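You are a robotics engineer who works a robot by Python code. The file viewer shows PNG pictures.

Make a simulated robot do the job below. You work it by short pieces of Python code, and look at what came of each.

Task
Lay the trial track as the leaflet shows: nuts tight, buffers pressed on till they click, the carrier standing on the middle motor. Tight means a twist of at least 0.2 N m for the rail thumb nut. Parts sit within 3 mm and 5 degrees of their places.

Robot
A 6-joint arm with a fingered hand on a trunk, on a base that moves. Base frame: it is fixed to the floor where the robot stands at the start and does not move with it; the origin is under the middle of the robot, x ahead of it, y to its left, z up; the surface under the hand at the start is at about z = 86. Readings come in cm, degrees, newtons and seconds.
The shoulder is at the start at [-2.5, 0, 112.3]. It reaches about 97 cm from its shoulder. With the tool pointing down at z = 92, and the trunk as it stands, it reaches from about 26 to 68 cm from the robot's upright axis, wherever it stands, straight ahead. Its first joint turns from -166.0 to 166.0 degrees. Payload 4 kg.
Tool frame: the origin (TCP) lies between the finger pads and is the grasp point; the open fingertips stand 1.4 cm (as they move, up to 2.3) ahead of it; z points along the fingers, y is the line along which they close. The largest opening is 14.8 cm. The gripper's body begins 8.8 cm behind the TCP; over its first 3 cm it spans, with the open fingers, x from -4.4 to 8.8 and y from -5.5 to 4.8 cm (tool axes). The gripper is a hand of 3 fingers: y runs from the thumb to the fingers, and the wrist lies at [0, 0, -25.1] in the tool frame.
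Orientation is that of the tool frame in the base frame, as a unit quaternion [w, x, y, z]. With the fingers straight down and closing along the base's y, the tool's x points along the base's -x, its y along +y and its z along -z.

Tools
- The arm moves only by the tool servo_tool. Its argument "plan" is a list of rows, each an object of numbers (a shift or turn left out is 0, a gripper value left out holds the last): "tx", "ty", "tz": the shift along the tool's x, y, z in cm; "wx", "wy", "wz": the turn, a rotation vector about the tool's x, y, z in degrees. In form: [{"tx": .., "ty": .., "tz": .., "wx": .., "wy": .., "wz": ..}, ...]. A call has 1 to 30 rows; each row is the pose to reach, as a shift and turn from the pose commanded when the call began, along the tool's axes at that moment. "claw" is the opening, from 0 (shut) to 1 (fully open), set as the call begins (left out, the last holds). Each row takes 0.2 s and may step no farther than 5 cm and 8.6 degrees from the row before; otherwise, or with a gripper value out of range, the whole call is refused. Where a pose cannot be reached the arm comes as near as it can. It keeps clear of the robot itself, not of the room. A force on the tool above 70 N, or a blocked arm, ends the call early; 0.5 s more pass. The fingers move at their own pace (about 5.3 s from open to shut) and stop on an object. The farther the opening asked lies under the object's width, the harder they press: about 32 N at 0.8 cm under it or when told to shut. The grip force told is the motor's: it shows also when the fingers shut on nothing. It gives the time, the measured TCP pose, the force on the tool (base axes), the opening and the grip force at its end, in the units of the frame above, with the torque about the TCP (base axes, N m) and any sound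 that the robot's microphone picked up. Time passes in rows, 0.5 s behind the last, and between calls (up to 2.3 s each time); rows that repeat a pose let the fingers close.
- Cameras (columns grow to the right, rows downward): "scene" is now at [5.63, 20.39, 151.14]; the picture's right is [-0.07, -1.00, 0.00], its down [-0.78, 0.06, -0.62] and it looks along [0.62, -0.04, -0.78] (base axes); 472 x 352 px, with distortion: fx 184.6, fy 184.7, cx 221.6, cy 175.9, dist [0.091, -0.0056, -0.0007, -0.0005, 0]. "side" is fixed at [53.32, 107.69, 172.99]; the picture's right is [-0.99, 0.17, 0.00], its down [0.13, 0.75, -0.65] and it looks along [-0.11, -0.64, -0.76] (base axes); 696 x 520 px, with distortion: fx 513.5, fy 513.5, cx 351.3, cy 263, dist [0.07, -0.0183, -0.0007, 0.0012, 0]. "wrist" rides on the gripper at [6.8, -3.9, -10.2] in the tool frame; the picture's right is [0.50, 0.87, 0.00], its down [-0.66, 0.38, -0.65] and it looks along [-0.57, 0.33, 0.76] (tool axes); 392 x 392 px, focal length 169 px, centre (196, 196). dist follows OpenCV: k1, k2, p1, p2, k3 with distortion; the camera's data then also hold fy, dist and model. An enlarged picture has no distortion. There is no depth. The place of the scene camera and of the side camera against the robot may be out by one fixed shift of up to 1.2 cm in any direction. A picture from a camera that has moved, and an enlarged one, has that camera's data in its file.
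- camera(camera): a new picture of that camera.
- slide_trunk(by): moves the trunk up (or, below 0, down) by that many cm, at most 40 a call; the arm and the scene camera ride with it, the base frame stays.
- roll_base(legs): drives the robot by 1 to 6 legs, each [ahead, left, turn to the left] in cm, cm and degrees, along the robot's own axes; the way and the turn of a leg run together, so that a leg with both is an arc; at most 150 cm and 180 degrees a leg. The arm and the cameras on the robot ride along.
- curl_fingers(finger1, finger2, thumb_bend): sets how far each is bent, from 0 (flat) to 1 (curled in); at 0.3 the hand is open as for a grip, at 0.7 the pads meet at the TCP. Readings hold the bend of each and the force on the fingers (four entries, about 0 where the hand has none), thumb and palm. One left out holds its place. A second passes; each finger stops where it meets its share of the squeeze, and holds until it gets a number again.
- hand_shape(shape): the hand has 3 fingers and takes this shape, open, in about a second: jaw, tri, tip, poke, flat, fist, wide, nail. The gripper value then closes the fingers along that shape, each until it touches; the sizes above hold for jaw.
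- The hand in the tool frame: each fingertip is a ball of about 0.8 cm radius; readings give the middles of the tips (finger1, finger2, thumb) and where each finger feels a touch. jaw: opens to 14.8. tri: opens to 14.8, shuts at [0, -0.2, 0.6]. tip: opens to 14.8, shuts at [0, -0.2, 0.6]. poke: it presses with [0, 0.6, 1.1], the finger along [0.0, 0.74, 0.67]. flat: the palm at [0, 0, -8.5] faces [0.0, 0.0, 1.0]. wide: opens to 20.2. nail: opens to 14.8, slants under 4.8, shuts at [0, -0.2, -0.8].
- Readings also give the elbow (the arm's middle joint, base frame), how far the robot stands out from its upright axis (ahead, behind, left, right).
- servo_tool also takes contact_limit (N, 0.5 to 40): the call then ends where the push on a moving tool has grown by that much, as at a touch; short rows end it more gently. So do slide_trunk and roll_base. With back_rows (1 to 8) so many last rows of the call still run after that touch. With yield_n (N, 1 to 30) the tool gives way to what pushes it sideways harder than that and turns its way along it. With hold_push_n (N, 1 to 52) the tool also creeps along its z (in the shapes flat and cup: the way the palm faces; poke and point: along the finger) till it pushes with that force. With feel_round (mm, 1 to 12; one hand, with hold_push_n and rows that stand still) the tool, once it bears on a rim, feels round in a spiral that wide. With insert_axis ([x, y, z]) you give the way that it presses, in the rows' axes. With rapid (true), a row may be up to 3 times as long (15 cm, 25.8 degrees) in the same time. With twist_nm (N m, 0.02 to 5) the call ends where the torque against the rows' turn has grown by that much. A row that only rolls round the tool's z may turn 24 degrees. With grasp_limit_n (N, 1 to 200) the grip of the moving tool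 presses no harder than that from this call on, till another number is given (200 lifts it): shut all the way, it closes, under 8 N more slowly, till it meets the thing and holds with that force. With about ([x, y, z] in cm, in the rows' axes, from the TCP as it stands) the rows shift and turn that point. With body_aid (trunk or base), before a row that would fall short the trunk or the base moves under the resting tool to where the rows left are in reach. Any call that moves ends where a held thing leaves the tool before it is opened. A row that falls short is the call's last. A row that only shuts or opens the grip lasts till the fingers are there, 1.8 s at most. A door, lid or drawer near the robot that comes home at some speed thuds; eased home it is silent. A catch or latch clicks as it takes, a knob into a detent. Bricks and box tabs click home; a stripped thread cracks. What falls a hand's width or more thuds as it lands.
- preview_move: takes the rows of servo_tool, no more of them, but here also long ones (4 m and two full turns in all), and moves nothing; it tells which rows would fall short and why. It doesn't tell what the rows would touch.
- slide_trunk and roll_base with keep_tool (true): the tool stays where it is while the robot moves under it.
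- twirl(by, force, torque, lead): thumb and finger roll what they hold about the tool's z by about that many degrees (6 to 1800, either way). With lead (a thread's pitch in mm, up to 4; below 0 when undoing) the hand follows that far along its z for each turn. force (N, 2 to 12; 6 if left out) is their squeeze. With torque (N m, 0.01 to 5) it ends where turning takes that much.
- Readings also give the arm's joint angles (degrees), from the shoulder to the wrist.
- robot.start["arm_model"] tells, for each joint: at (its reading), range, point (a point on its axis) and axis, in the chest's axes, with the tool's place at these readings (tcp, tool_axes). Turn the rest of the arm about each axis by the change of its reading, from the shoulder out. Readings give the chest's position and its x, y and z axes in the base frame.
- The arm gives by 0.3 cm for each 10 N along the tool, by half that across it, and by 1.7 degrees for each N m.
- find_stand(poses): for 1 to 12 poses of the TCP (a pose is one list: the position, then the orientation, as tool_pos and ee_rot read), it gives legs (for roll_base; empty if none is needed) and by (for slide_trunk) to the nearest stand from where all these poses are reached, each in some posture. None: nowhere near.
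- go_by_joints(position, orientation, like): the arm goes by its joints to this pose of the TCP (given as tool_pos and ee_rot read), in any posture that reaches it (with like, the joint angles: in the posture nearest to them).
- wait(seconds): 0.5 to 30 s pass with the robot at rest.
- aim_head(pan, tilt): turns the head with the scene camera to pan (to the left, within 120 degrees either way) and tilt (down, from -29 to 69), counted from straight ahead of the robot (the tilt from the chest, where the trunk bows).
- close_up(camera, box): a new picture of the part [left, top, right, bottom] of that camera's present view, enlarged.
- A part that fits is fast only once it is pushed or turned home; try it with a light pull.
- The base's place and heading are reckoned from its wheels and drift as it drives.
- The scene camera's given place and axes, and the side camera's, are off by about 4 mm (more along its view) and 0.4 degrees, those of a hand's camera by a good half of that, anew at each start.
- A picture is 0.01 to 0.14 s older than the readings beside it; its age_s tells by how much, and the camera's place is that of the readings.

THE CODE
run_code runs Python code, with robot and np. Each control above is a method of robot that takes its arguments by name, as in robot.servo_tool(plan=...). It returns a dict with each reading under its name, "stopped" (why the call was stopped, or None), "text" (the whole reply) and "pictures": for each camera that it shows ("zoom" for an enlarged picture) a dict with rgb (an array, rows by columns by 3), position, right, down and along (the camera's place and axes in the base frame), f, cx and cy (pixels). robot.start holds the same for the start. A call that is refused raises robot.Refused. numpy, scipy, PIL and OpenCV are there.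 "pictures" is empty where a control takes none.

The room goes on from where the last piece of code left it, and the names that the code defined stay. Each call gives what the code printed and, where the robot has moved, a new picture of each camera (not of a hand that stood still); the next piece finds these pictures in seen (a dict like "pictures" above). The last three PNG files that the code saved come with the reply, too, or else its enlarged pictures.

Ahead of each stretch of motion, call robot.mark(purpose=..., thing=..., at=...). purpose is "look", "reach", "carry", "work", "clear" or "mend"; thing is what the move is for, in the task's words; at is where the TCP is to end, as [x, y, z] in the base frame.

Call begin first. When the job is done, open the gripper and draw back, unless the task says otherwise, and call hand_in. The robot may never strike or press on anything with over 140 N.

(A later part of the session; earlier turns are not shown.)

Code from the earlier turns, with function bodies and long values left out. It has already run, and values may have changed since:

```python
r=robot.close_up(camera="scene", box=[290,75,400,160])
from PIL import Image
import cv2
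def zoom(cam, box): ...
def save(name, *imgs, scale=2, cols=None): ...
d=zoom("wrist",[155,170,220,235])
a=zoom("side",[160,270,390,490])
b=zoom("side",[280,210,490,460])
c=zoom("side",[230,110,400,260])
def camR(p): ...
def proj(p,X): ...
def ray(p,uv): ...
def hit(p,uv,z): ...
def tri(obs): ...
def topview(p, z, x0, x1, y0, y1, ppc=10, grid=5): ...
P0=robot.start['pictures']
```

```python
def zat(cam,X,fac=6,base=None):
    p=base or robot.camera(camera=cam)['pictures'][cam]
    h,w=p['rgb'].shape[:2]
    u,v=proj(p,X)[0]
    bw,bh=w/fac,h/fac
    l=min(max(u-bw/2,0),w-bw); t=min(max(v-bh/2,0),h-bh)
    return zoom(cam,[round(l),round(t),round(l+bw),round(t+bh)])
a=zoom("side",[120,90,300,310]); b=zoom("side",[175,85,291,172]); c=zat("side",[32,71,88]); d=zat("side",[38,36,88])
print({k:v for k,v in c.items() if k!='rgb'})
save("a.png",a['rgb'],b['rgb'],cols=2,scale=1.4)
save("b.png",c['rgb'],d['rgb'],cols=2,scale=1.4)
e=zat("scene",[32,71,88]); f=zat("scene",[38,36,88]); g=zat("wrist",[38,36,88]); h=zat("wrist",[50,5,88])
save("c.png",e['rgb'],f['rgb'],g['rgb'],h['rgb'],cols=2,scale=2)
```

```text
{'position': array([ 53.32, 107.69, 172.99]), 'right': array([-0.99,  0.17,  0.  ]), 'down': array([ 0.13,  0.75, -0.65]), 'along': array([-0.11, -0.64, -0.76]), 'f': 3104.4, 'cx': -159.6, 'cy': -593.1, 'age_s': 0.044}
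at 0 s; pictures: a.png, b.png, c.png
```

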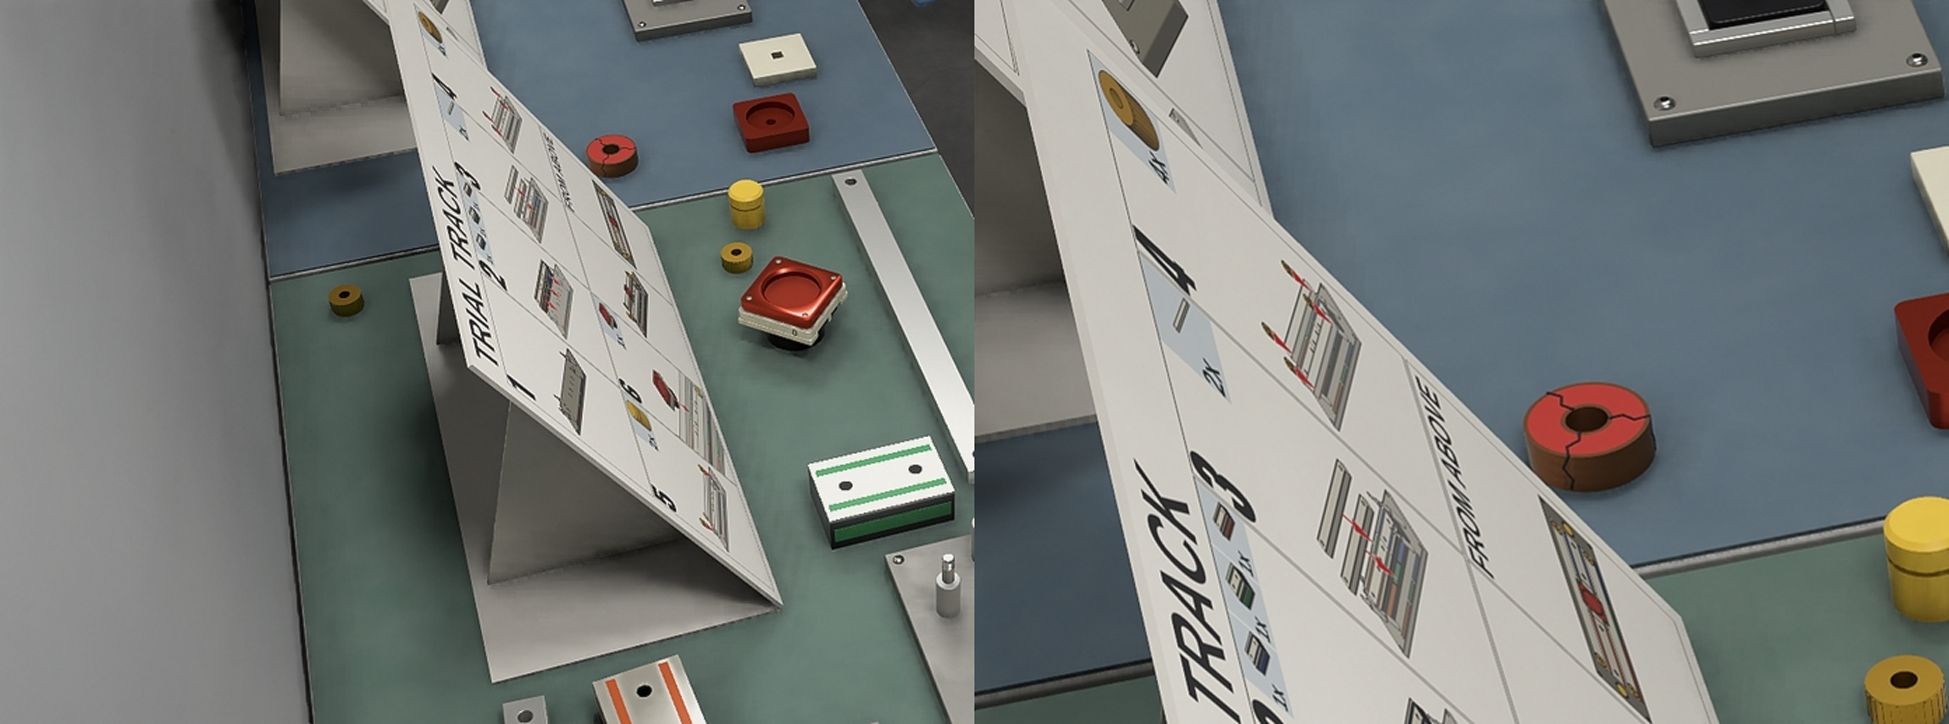

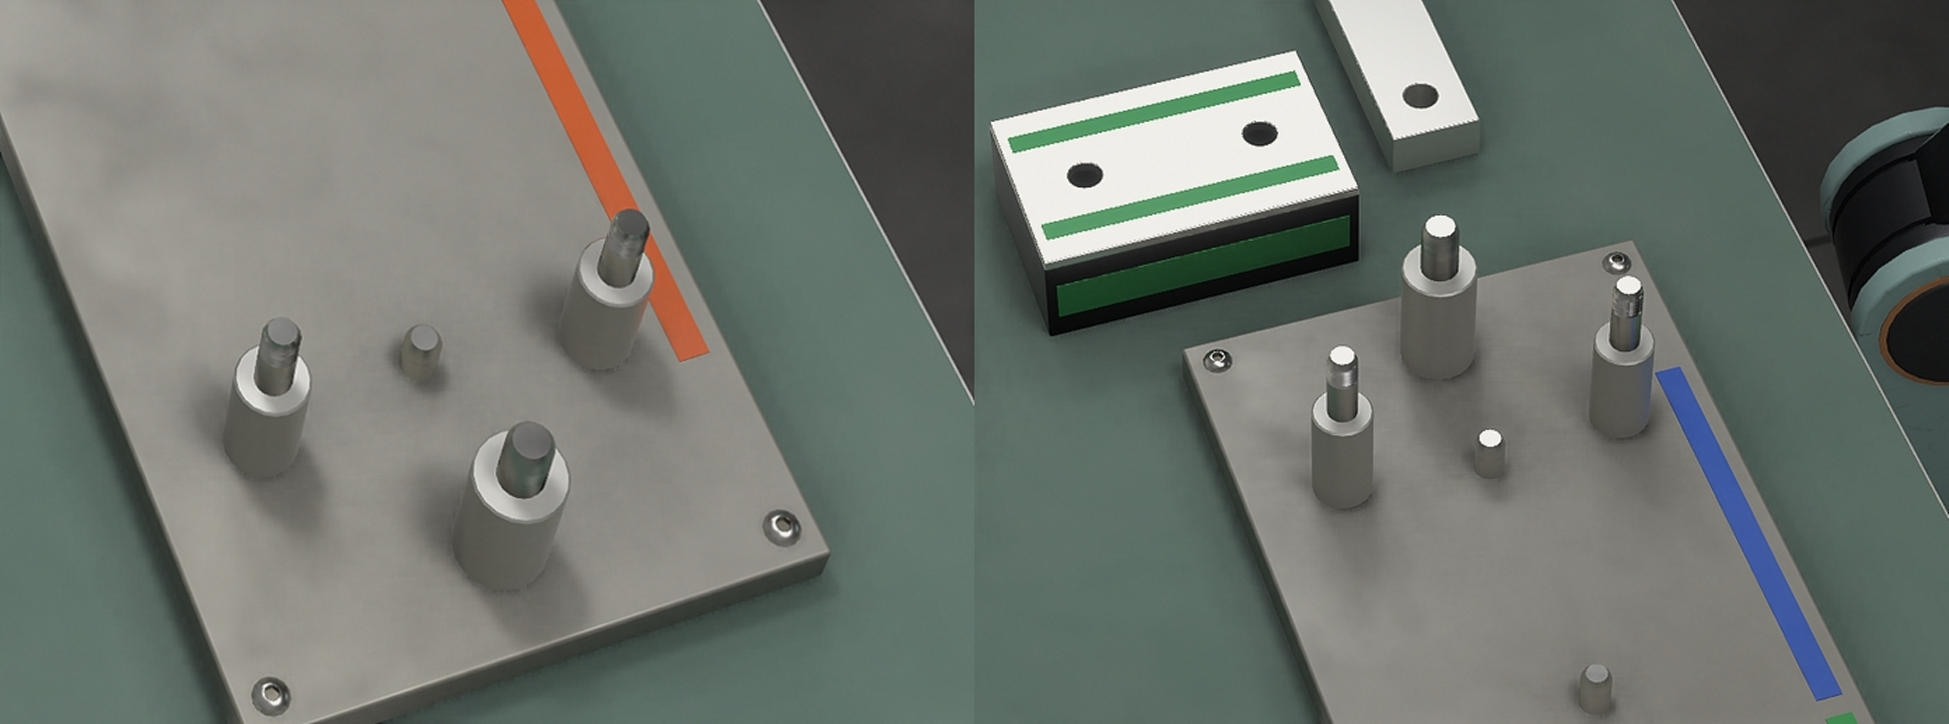

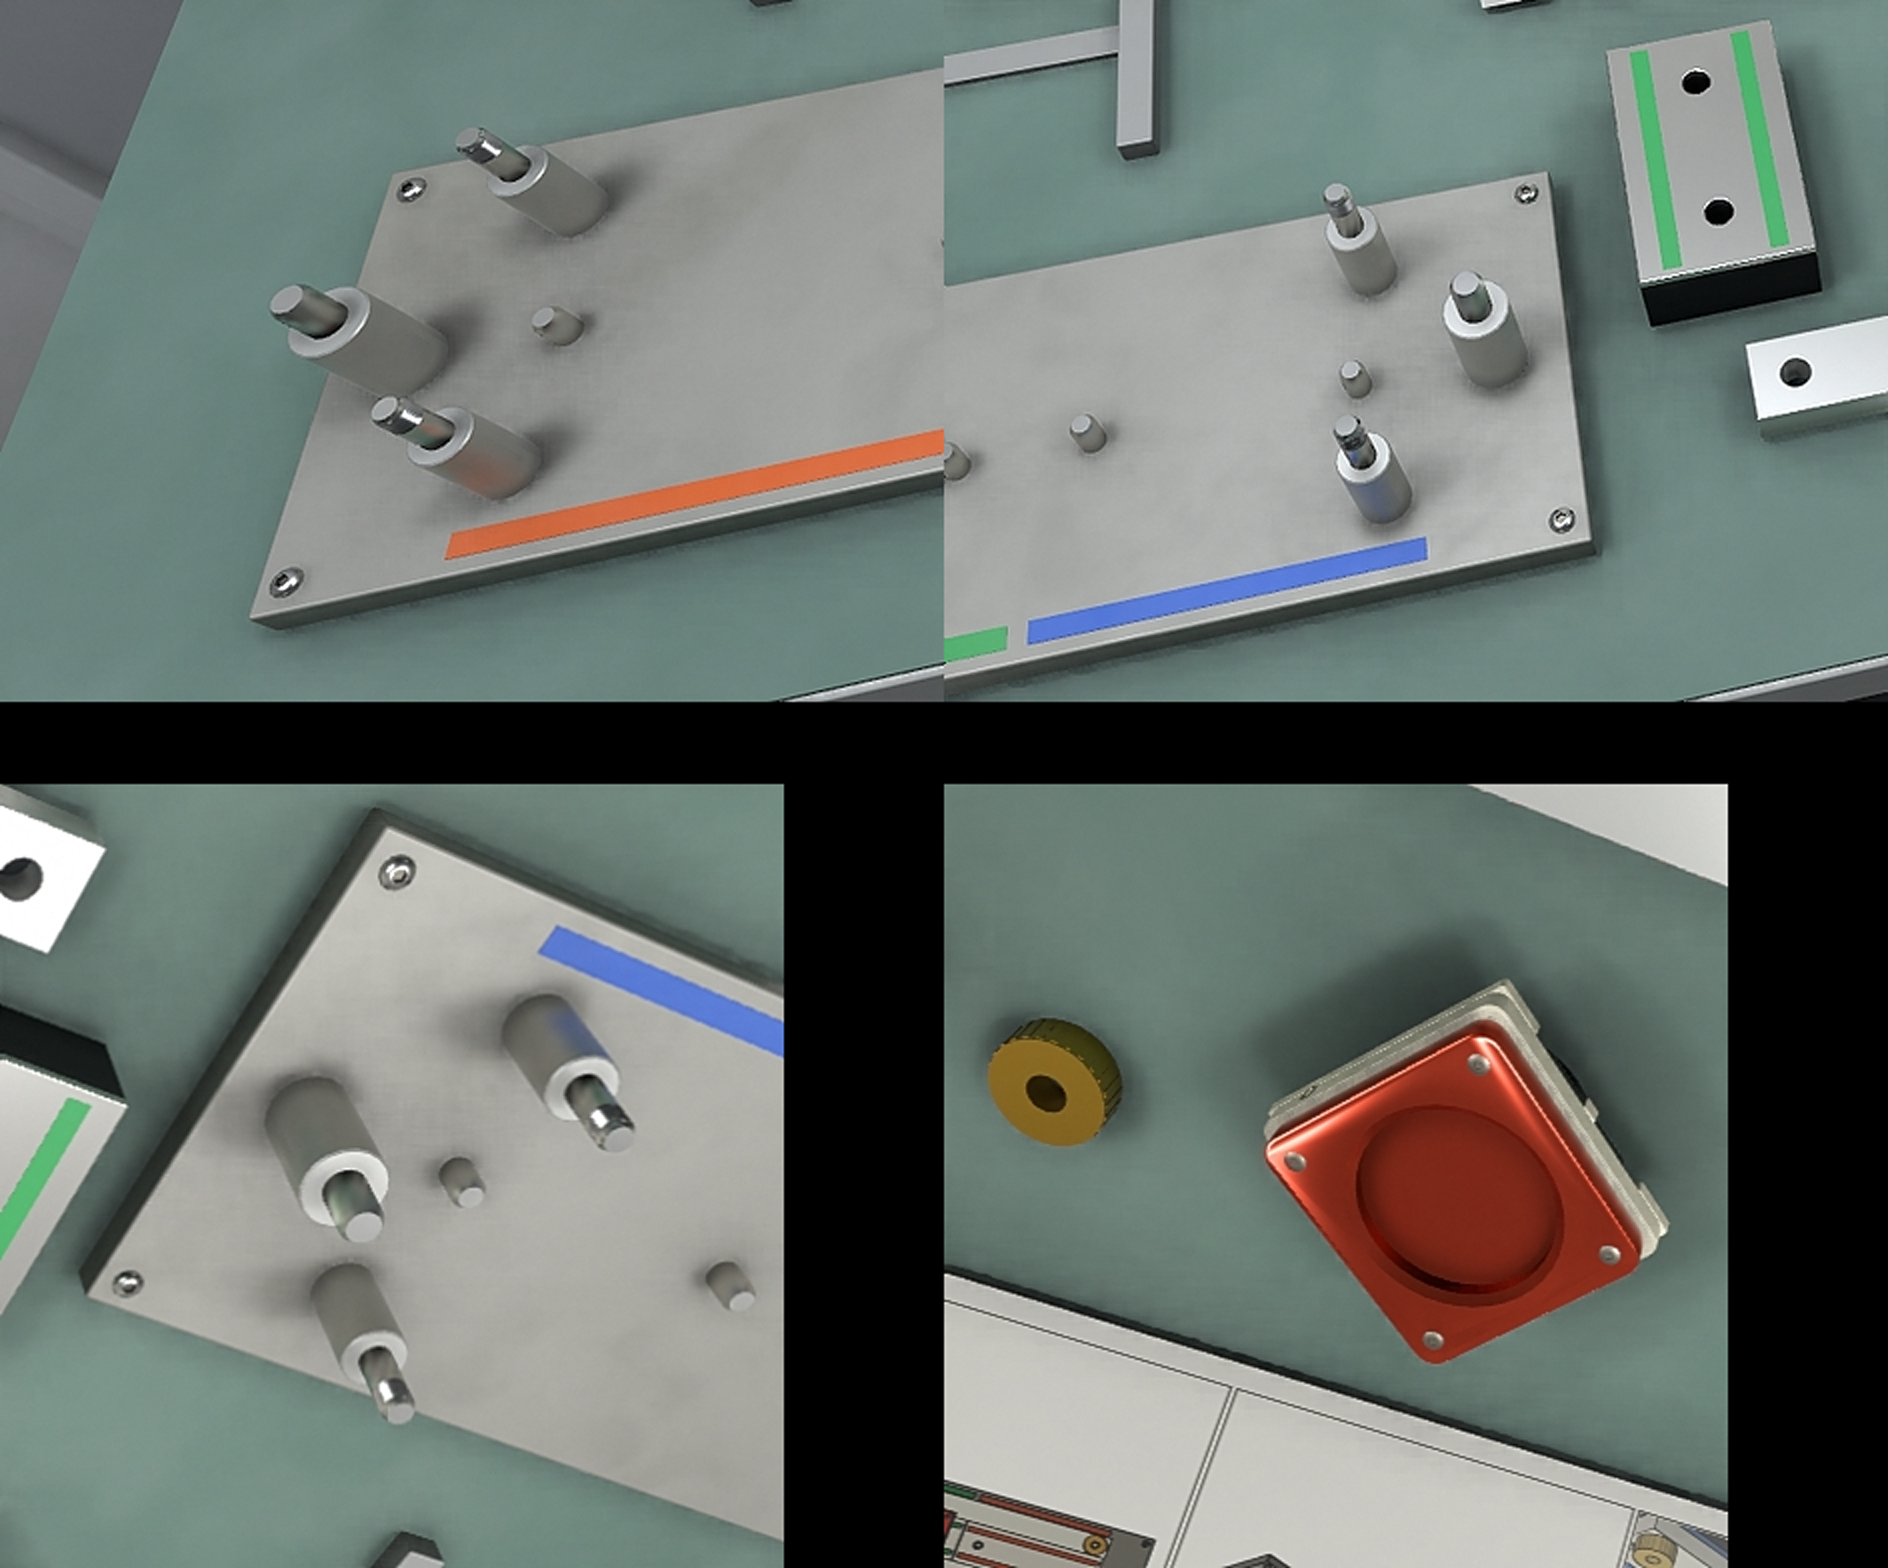

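```python
Z0=dict(c=c,d=d,e=e,f=f,g=g,h=h,a=a,b=b)
def px(x,y,s,ox=0,oy=0): return np.array([(x+0.5)/s-0.5-ox,(y+0.5)/s-0.5-oy])
OBS=[]  # (name, cam, pic, uv, stand)
def add(cam,p,s,ox,oy,stand=0,**pts):
    for n,(x,y) in pts.items(): OBS.append((n,cam,p,px(x,y,s,ox,oy),stand))
add('side',c,1.4,0,0,postFL=(629,222),postBL=(282,331),bufL=(531,440),pin1=(423,338),scFL=(783,523),scBL=(271,692),oLb=(680,361),oLf=(709,352),cFL=(829,551))
add('side',d,1.4,696,0,postBR=(1342,355),postFR=(1629,286),bufR=(1440,226),pin6=(1490,438),pin5=(1597,673),scBR=(1217,357),scFR=(1617,260),bRb=(1656,372),bRf=(1680,367),bLb=(1817,700),bLf=(1842,694),gh1=(1085,175),gh2=(1260,133),rA1=(1420,96),gc1=(991,122),gc2=(1296,51),gc3=(1358,188),gc4=(1044,263))
add('scene',e,2,0,0,postBL=(471,140),bufL=(287,299),postFL=(385,411),pin1=(544,319),scBL=(409,188),scFL=(284,580),oLb=(452,534),oLf=(444,560),cFL=(250,615))
add('scene',f,2,472,0,postBR=(1336,193),bufR=(1465,285),postFR=(1347,427),pin6=(1352,371),pin5=(1083,424),scBR=(1526,191),scFR=(1562,518),bRb=(1426,537),bRf=(1427,559),bLb=(1029,622),bLf=(1028,645),gh1=(1696,82),gh2=(1719,212),rA1=(1795,372),gc1=(1770,21),gc2=(1815,247),gc3=(1640,281),gc4=(1607,51))
add('wrist',g,2,0,392,postFR=(620,1137),bufR=(365,1227),postBR=(400,1412),pin6=(471,1194),pin5=(741,1299),scFR=(398,874),scBR=(128,1285),bRf=(557,925),bRb=(538,951),rA1=(19,879))
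add('wrist',h,2,472,392,nut3=(1046,1094),cs1=(1478,1064),cs2=(1609,1254),cs3=(1433,1340),cs4=(1295,1161))
add('side',a,1.4,0,0,nut3=(737,252),cs1=(835,275),cs2=(805,315),cs3=(749,298),cs4=(778,261),lfTL=(469,366),lfBL=(783,604))
s1=zoom("scene",[155,95,285,195]); add('scene',s1,1,0,0,lfTL=(33,69),lfBL=(91,328))
names=sorted(set(o[0] for o in OBS))
for n in names:
    ob=[(o[2],o[3]) for o in OBS if o[0]==n]
    if len(ob)>1: print(n,*tri(ob))
a1=zoom("side",[0,0,348,260]); a2=zoom("side",[348,0,696,400]); a3=zoom("scene",[0,130,236,352]); a4=zoom("scene",[200,130,472,352])
save("a.png",a1['rgb'],a2['rgb'],scale=1.4); save("b.png",a3['rgb'],a4['rgb'],scale=2)
```

```text
bLb [31.04 46.87 86.06] [0.17, 0.17]
bLf [30.37 46.78 86.03] [0.18, 0.18]
bRb [32.64 35.67 86.27] [0.15, 0.29, 0.16]
bRf [31.97 35.59 86.25] [0.16, 0.29, 0.16]
bufL [32.41 73.92 90.97] [0.11, 0.11]
bufR [38.28 34.02 91.28] [0.14, 0.22, 0.13]
cFL [25.74 75.21 85.89] [0.15, 0.15]
cs1 [45.04  6.98 89.4 ] [0.24, 0.24]
cs2 [47.79 10.97 89.25] [0.23, 0.23]
cs3 [51.72  8.34 89.29] [0.27, 0.27]
cs4 [49.12  4.33 89.21] [0.26, 0.26]
gc1 [49.24 25.11 88.  ] [0.2, 0.2]
gc2 [40.53 23.79 87.98] [0.22, 0.22]
gc3 [39.72 29.25 87.97] [0.23, 0.23]
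gc4 [48.45 30.56 87.98] [0.18, 0.18]
gh1 [46.95 27.57 88.03] [0.2, 0.2]
gh2 [42.01 26.79 88.  ] [0.2, 0.2]
lfBL [52.2  35.32 85.58] [0.1, 0.1]
lfTL [ 67.15  37.76 111.54] [0.1, 0.1]
nut3 [52.11 -1.27 86.1 ] [0.34, 0.34]
oLb [27.51 70.68 85.94] [0.13, 0.13]
oLf [26.83 70.59 85.94] [0.12, 0.12]
pin1 [33.02 69.76 87.1 ] [0.1, 0.1]
pin5 [36.49 46.05 87.46] [0.15, 0.3, 0.2]
pin6 [37.66 38.12 87.42] [0.14, 0.26, 0.15]
postBL [36.73 70.88 91.08] [0.1, 0.1]
postBR [41.58 38.11 91.49] [0.15, 0.24, 0.14]
postFL [29.11 69.79 91.1 ] [0.08, 0.08]
postFR [33.91 37.   91.44] [0.15, 0.29, 0.19]
rA1 [37.09 24.58 86.36] [0.19, 0.23, 0.05]
scBL [37.84 76.22 86.13] [0.1, 0.1]
scBR [44.2  33.31 86.43] [0.17, 0.2, 0.05]
scFL [26.54 74.56 86.1 ] [0.14, 0.14]
scFR [32.87 31.64 86.38] [0.17, 0.29, 0.14]
at 0 s; pictures: a.png, b.png
```

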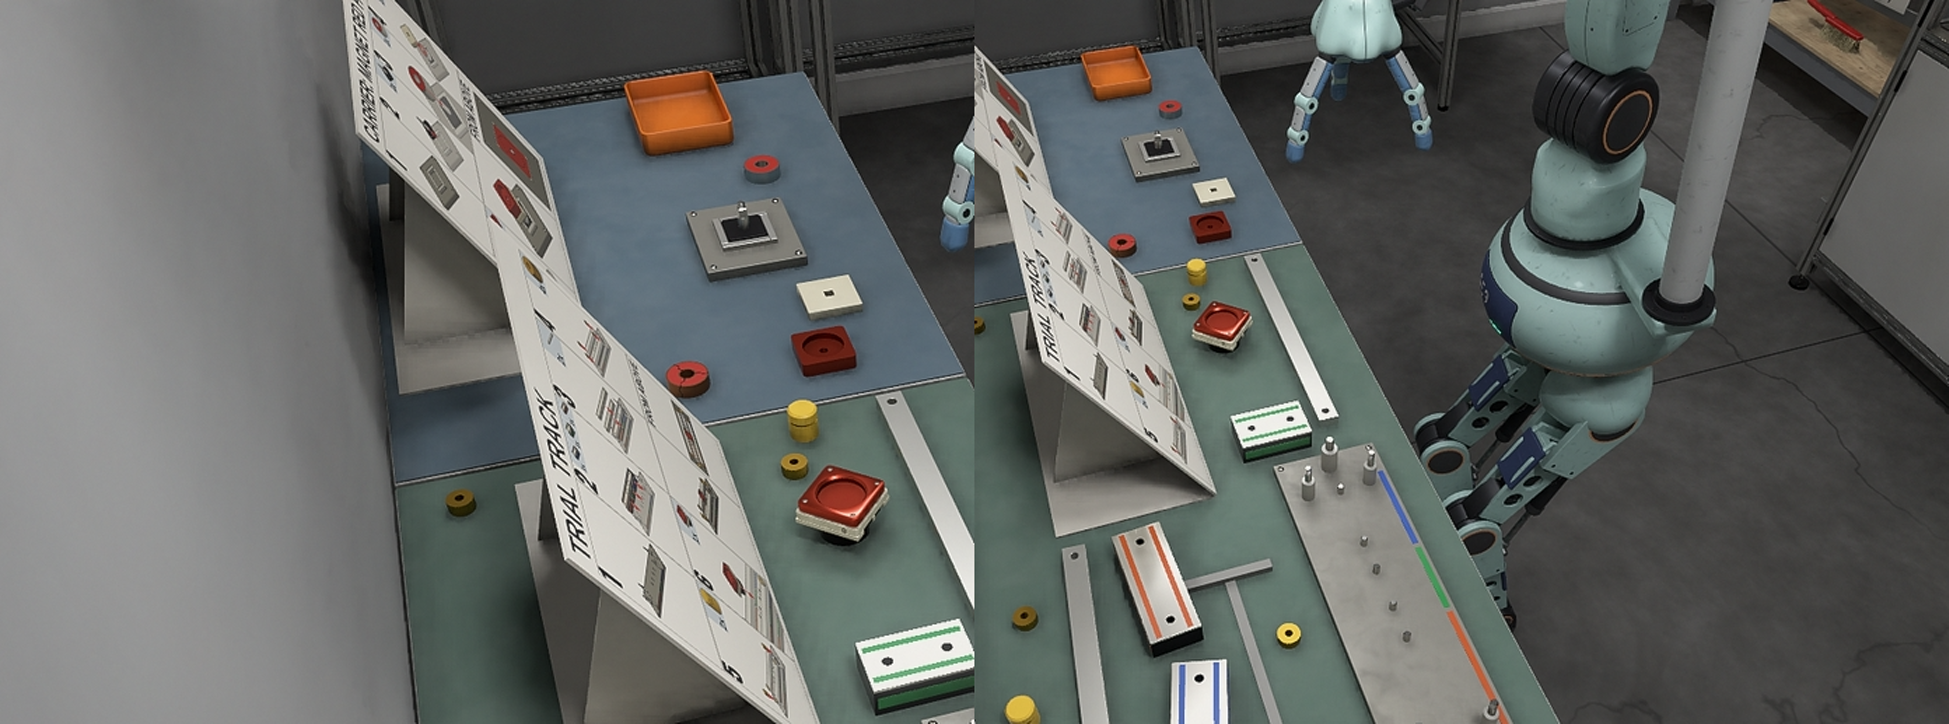

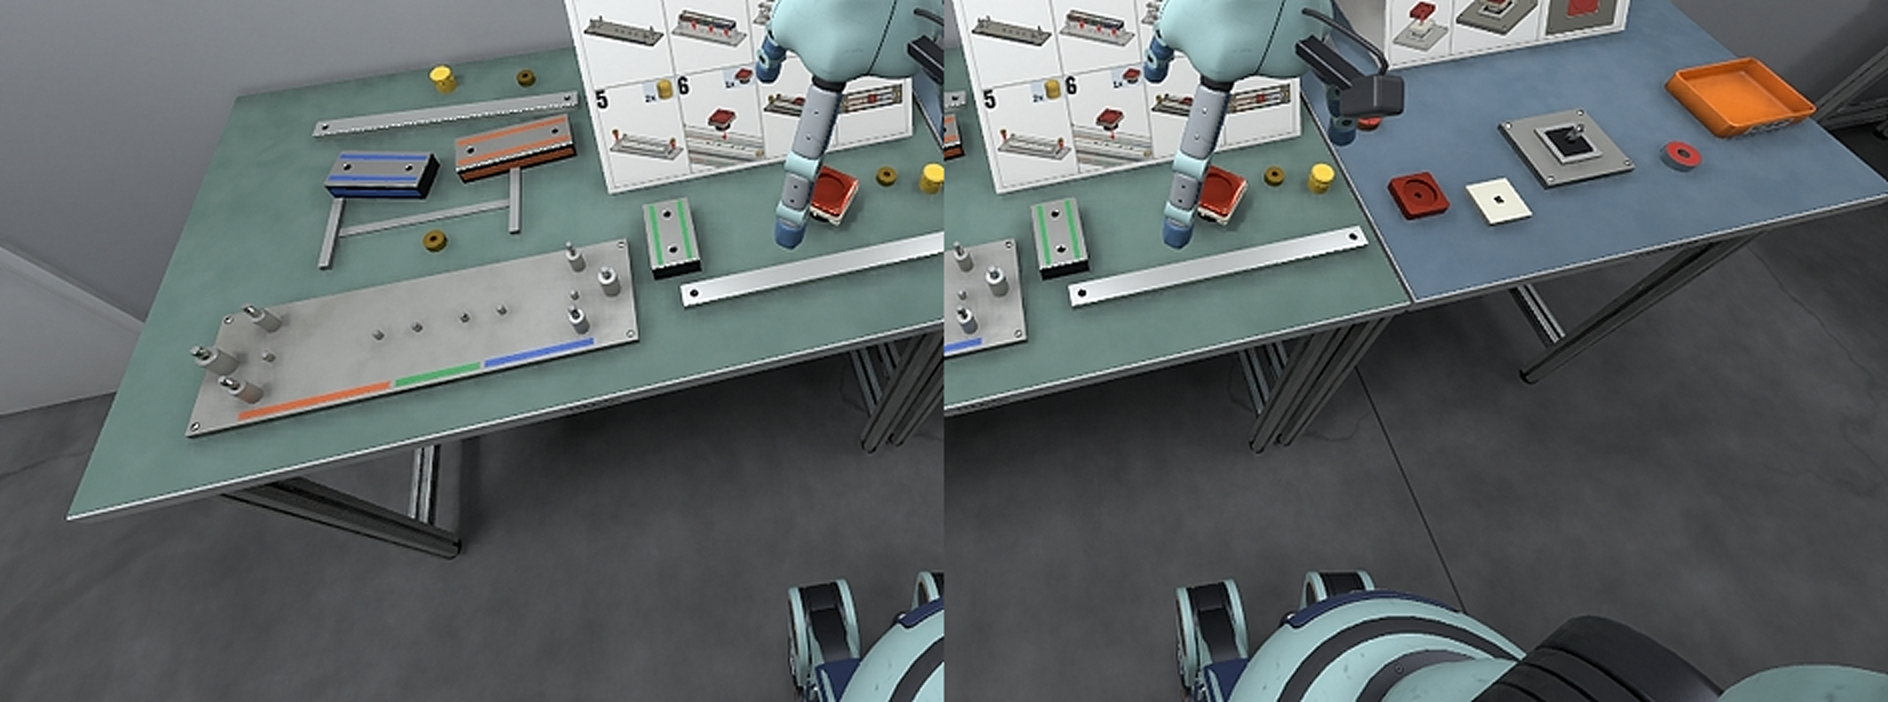

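```python
def hity(p,uv,y):
    d=ray(p,uv)[0]; o=np.array(p['position']); return o+d*(y-o[1])/d[1]
print('belly',hity(a2,px(1484,300,1.4,696),0),'back',hity(a2,px(1715,270,1.4,696),0))
print('knee L',hity(a2,px(1446,530,1.4,696),10),'knee R',hity(a2,px(1414,440,1.4,696),-10))
print('knee L',tri([(a2,px(1450,515,1.4,696)),(a4,px(1205,585,2,472))]))
print('legs',hit(a3,px(458,548,2),0),hit(a3,px(868,447,2),0),hit(a4,px(1283,440,2,472),0),hit(a4,px(1526,378,2,472),0))
print('table',hit(a3,px(68,517,2),85.2),hit(a3,px(238,95,2),85.2),hit(a4,px(1410,302,2,472),85.2))
i=zat("side",[57,65,87]); j=zat("side",[61,48,87]); k=zat("side",[73,56,87]); l=zat("side",[62,72,87])
save("a.png",i['rgb'],j['rgb'],k['rgb'],l['rgb'],cols=2,scale=1.4)
m=zat("scene",[60,66,87]); n=zat("scene",[62,48,87]); o=zat("scene",[40,55,87]); q=zat("scene",[46,0,87])
save("b.png",m['rgb'],n['rgb'],o['rgb'],q['rgb'],cols=2,scale=2)
r_=zat("side",[40,54,87]); s_=zat("side",[47,0,87]); t_=zat("side",[80,0,87])
save("c.png",r_['rgb'],s_['rgb'],t_['rgb'],cols=2,scale=1.4)
```

```text
belly [ 7.64  0.   80.53] back [-29.81   0.    81.32]
knee L [11.29 10.   36.03] knee R [ 12.58 -10.    38.99]
knee L (array([11.53, 10.28, 41.04]), [0.32, 0.32])
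legs [25.7  79.75  0.  ] [38.79 -8.88  0.  ] [ 39.81 -15.3    0.  ] [ 49.43 -77.26   0.  ]
table [19.48 83.04 85.2 ] [74.59 91.55 85.2 ] [ 34.07 -12.95  85.2 ]
at 0 s; pictures: a.png, b.png, c.png
```

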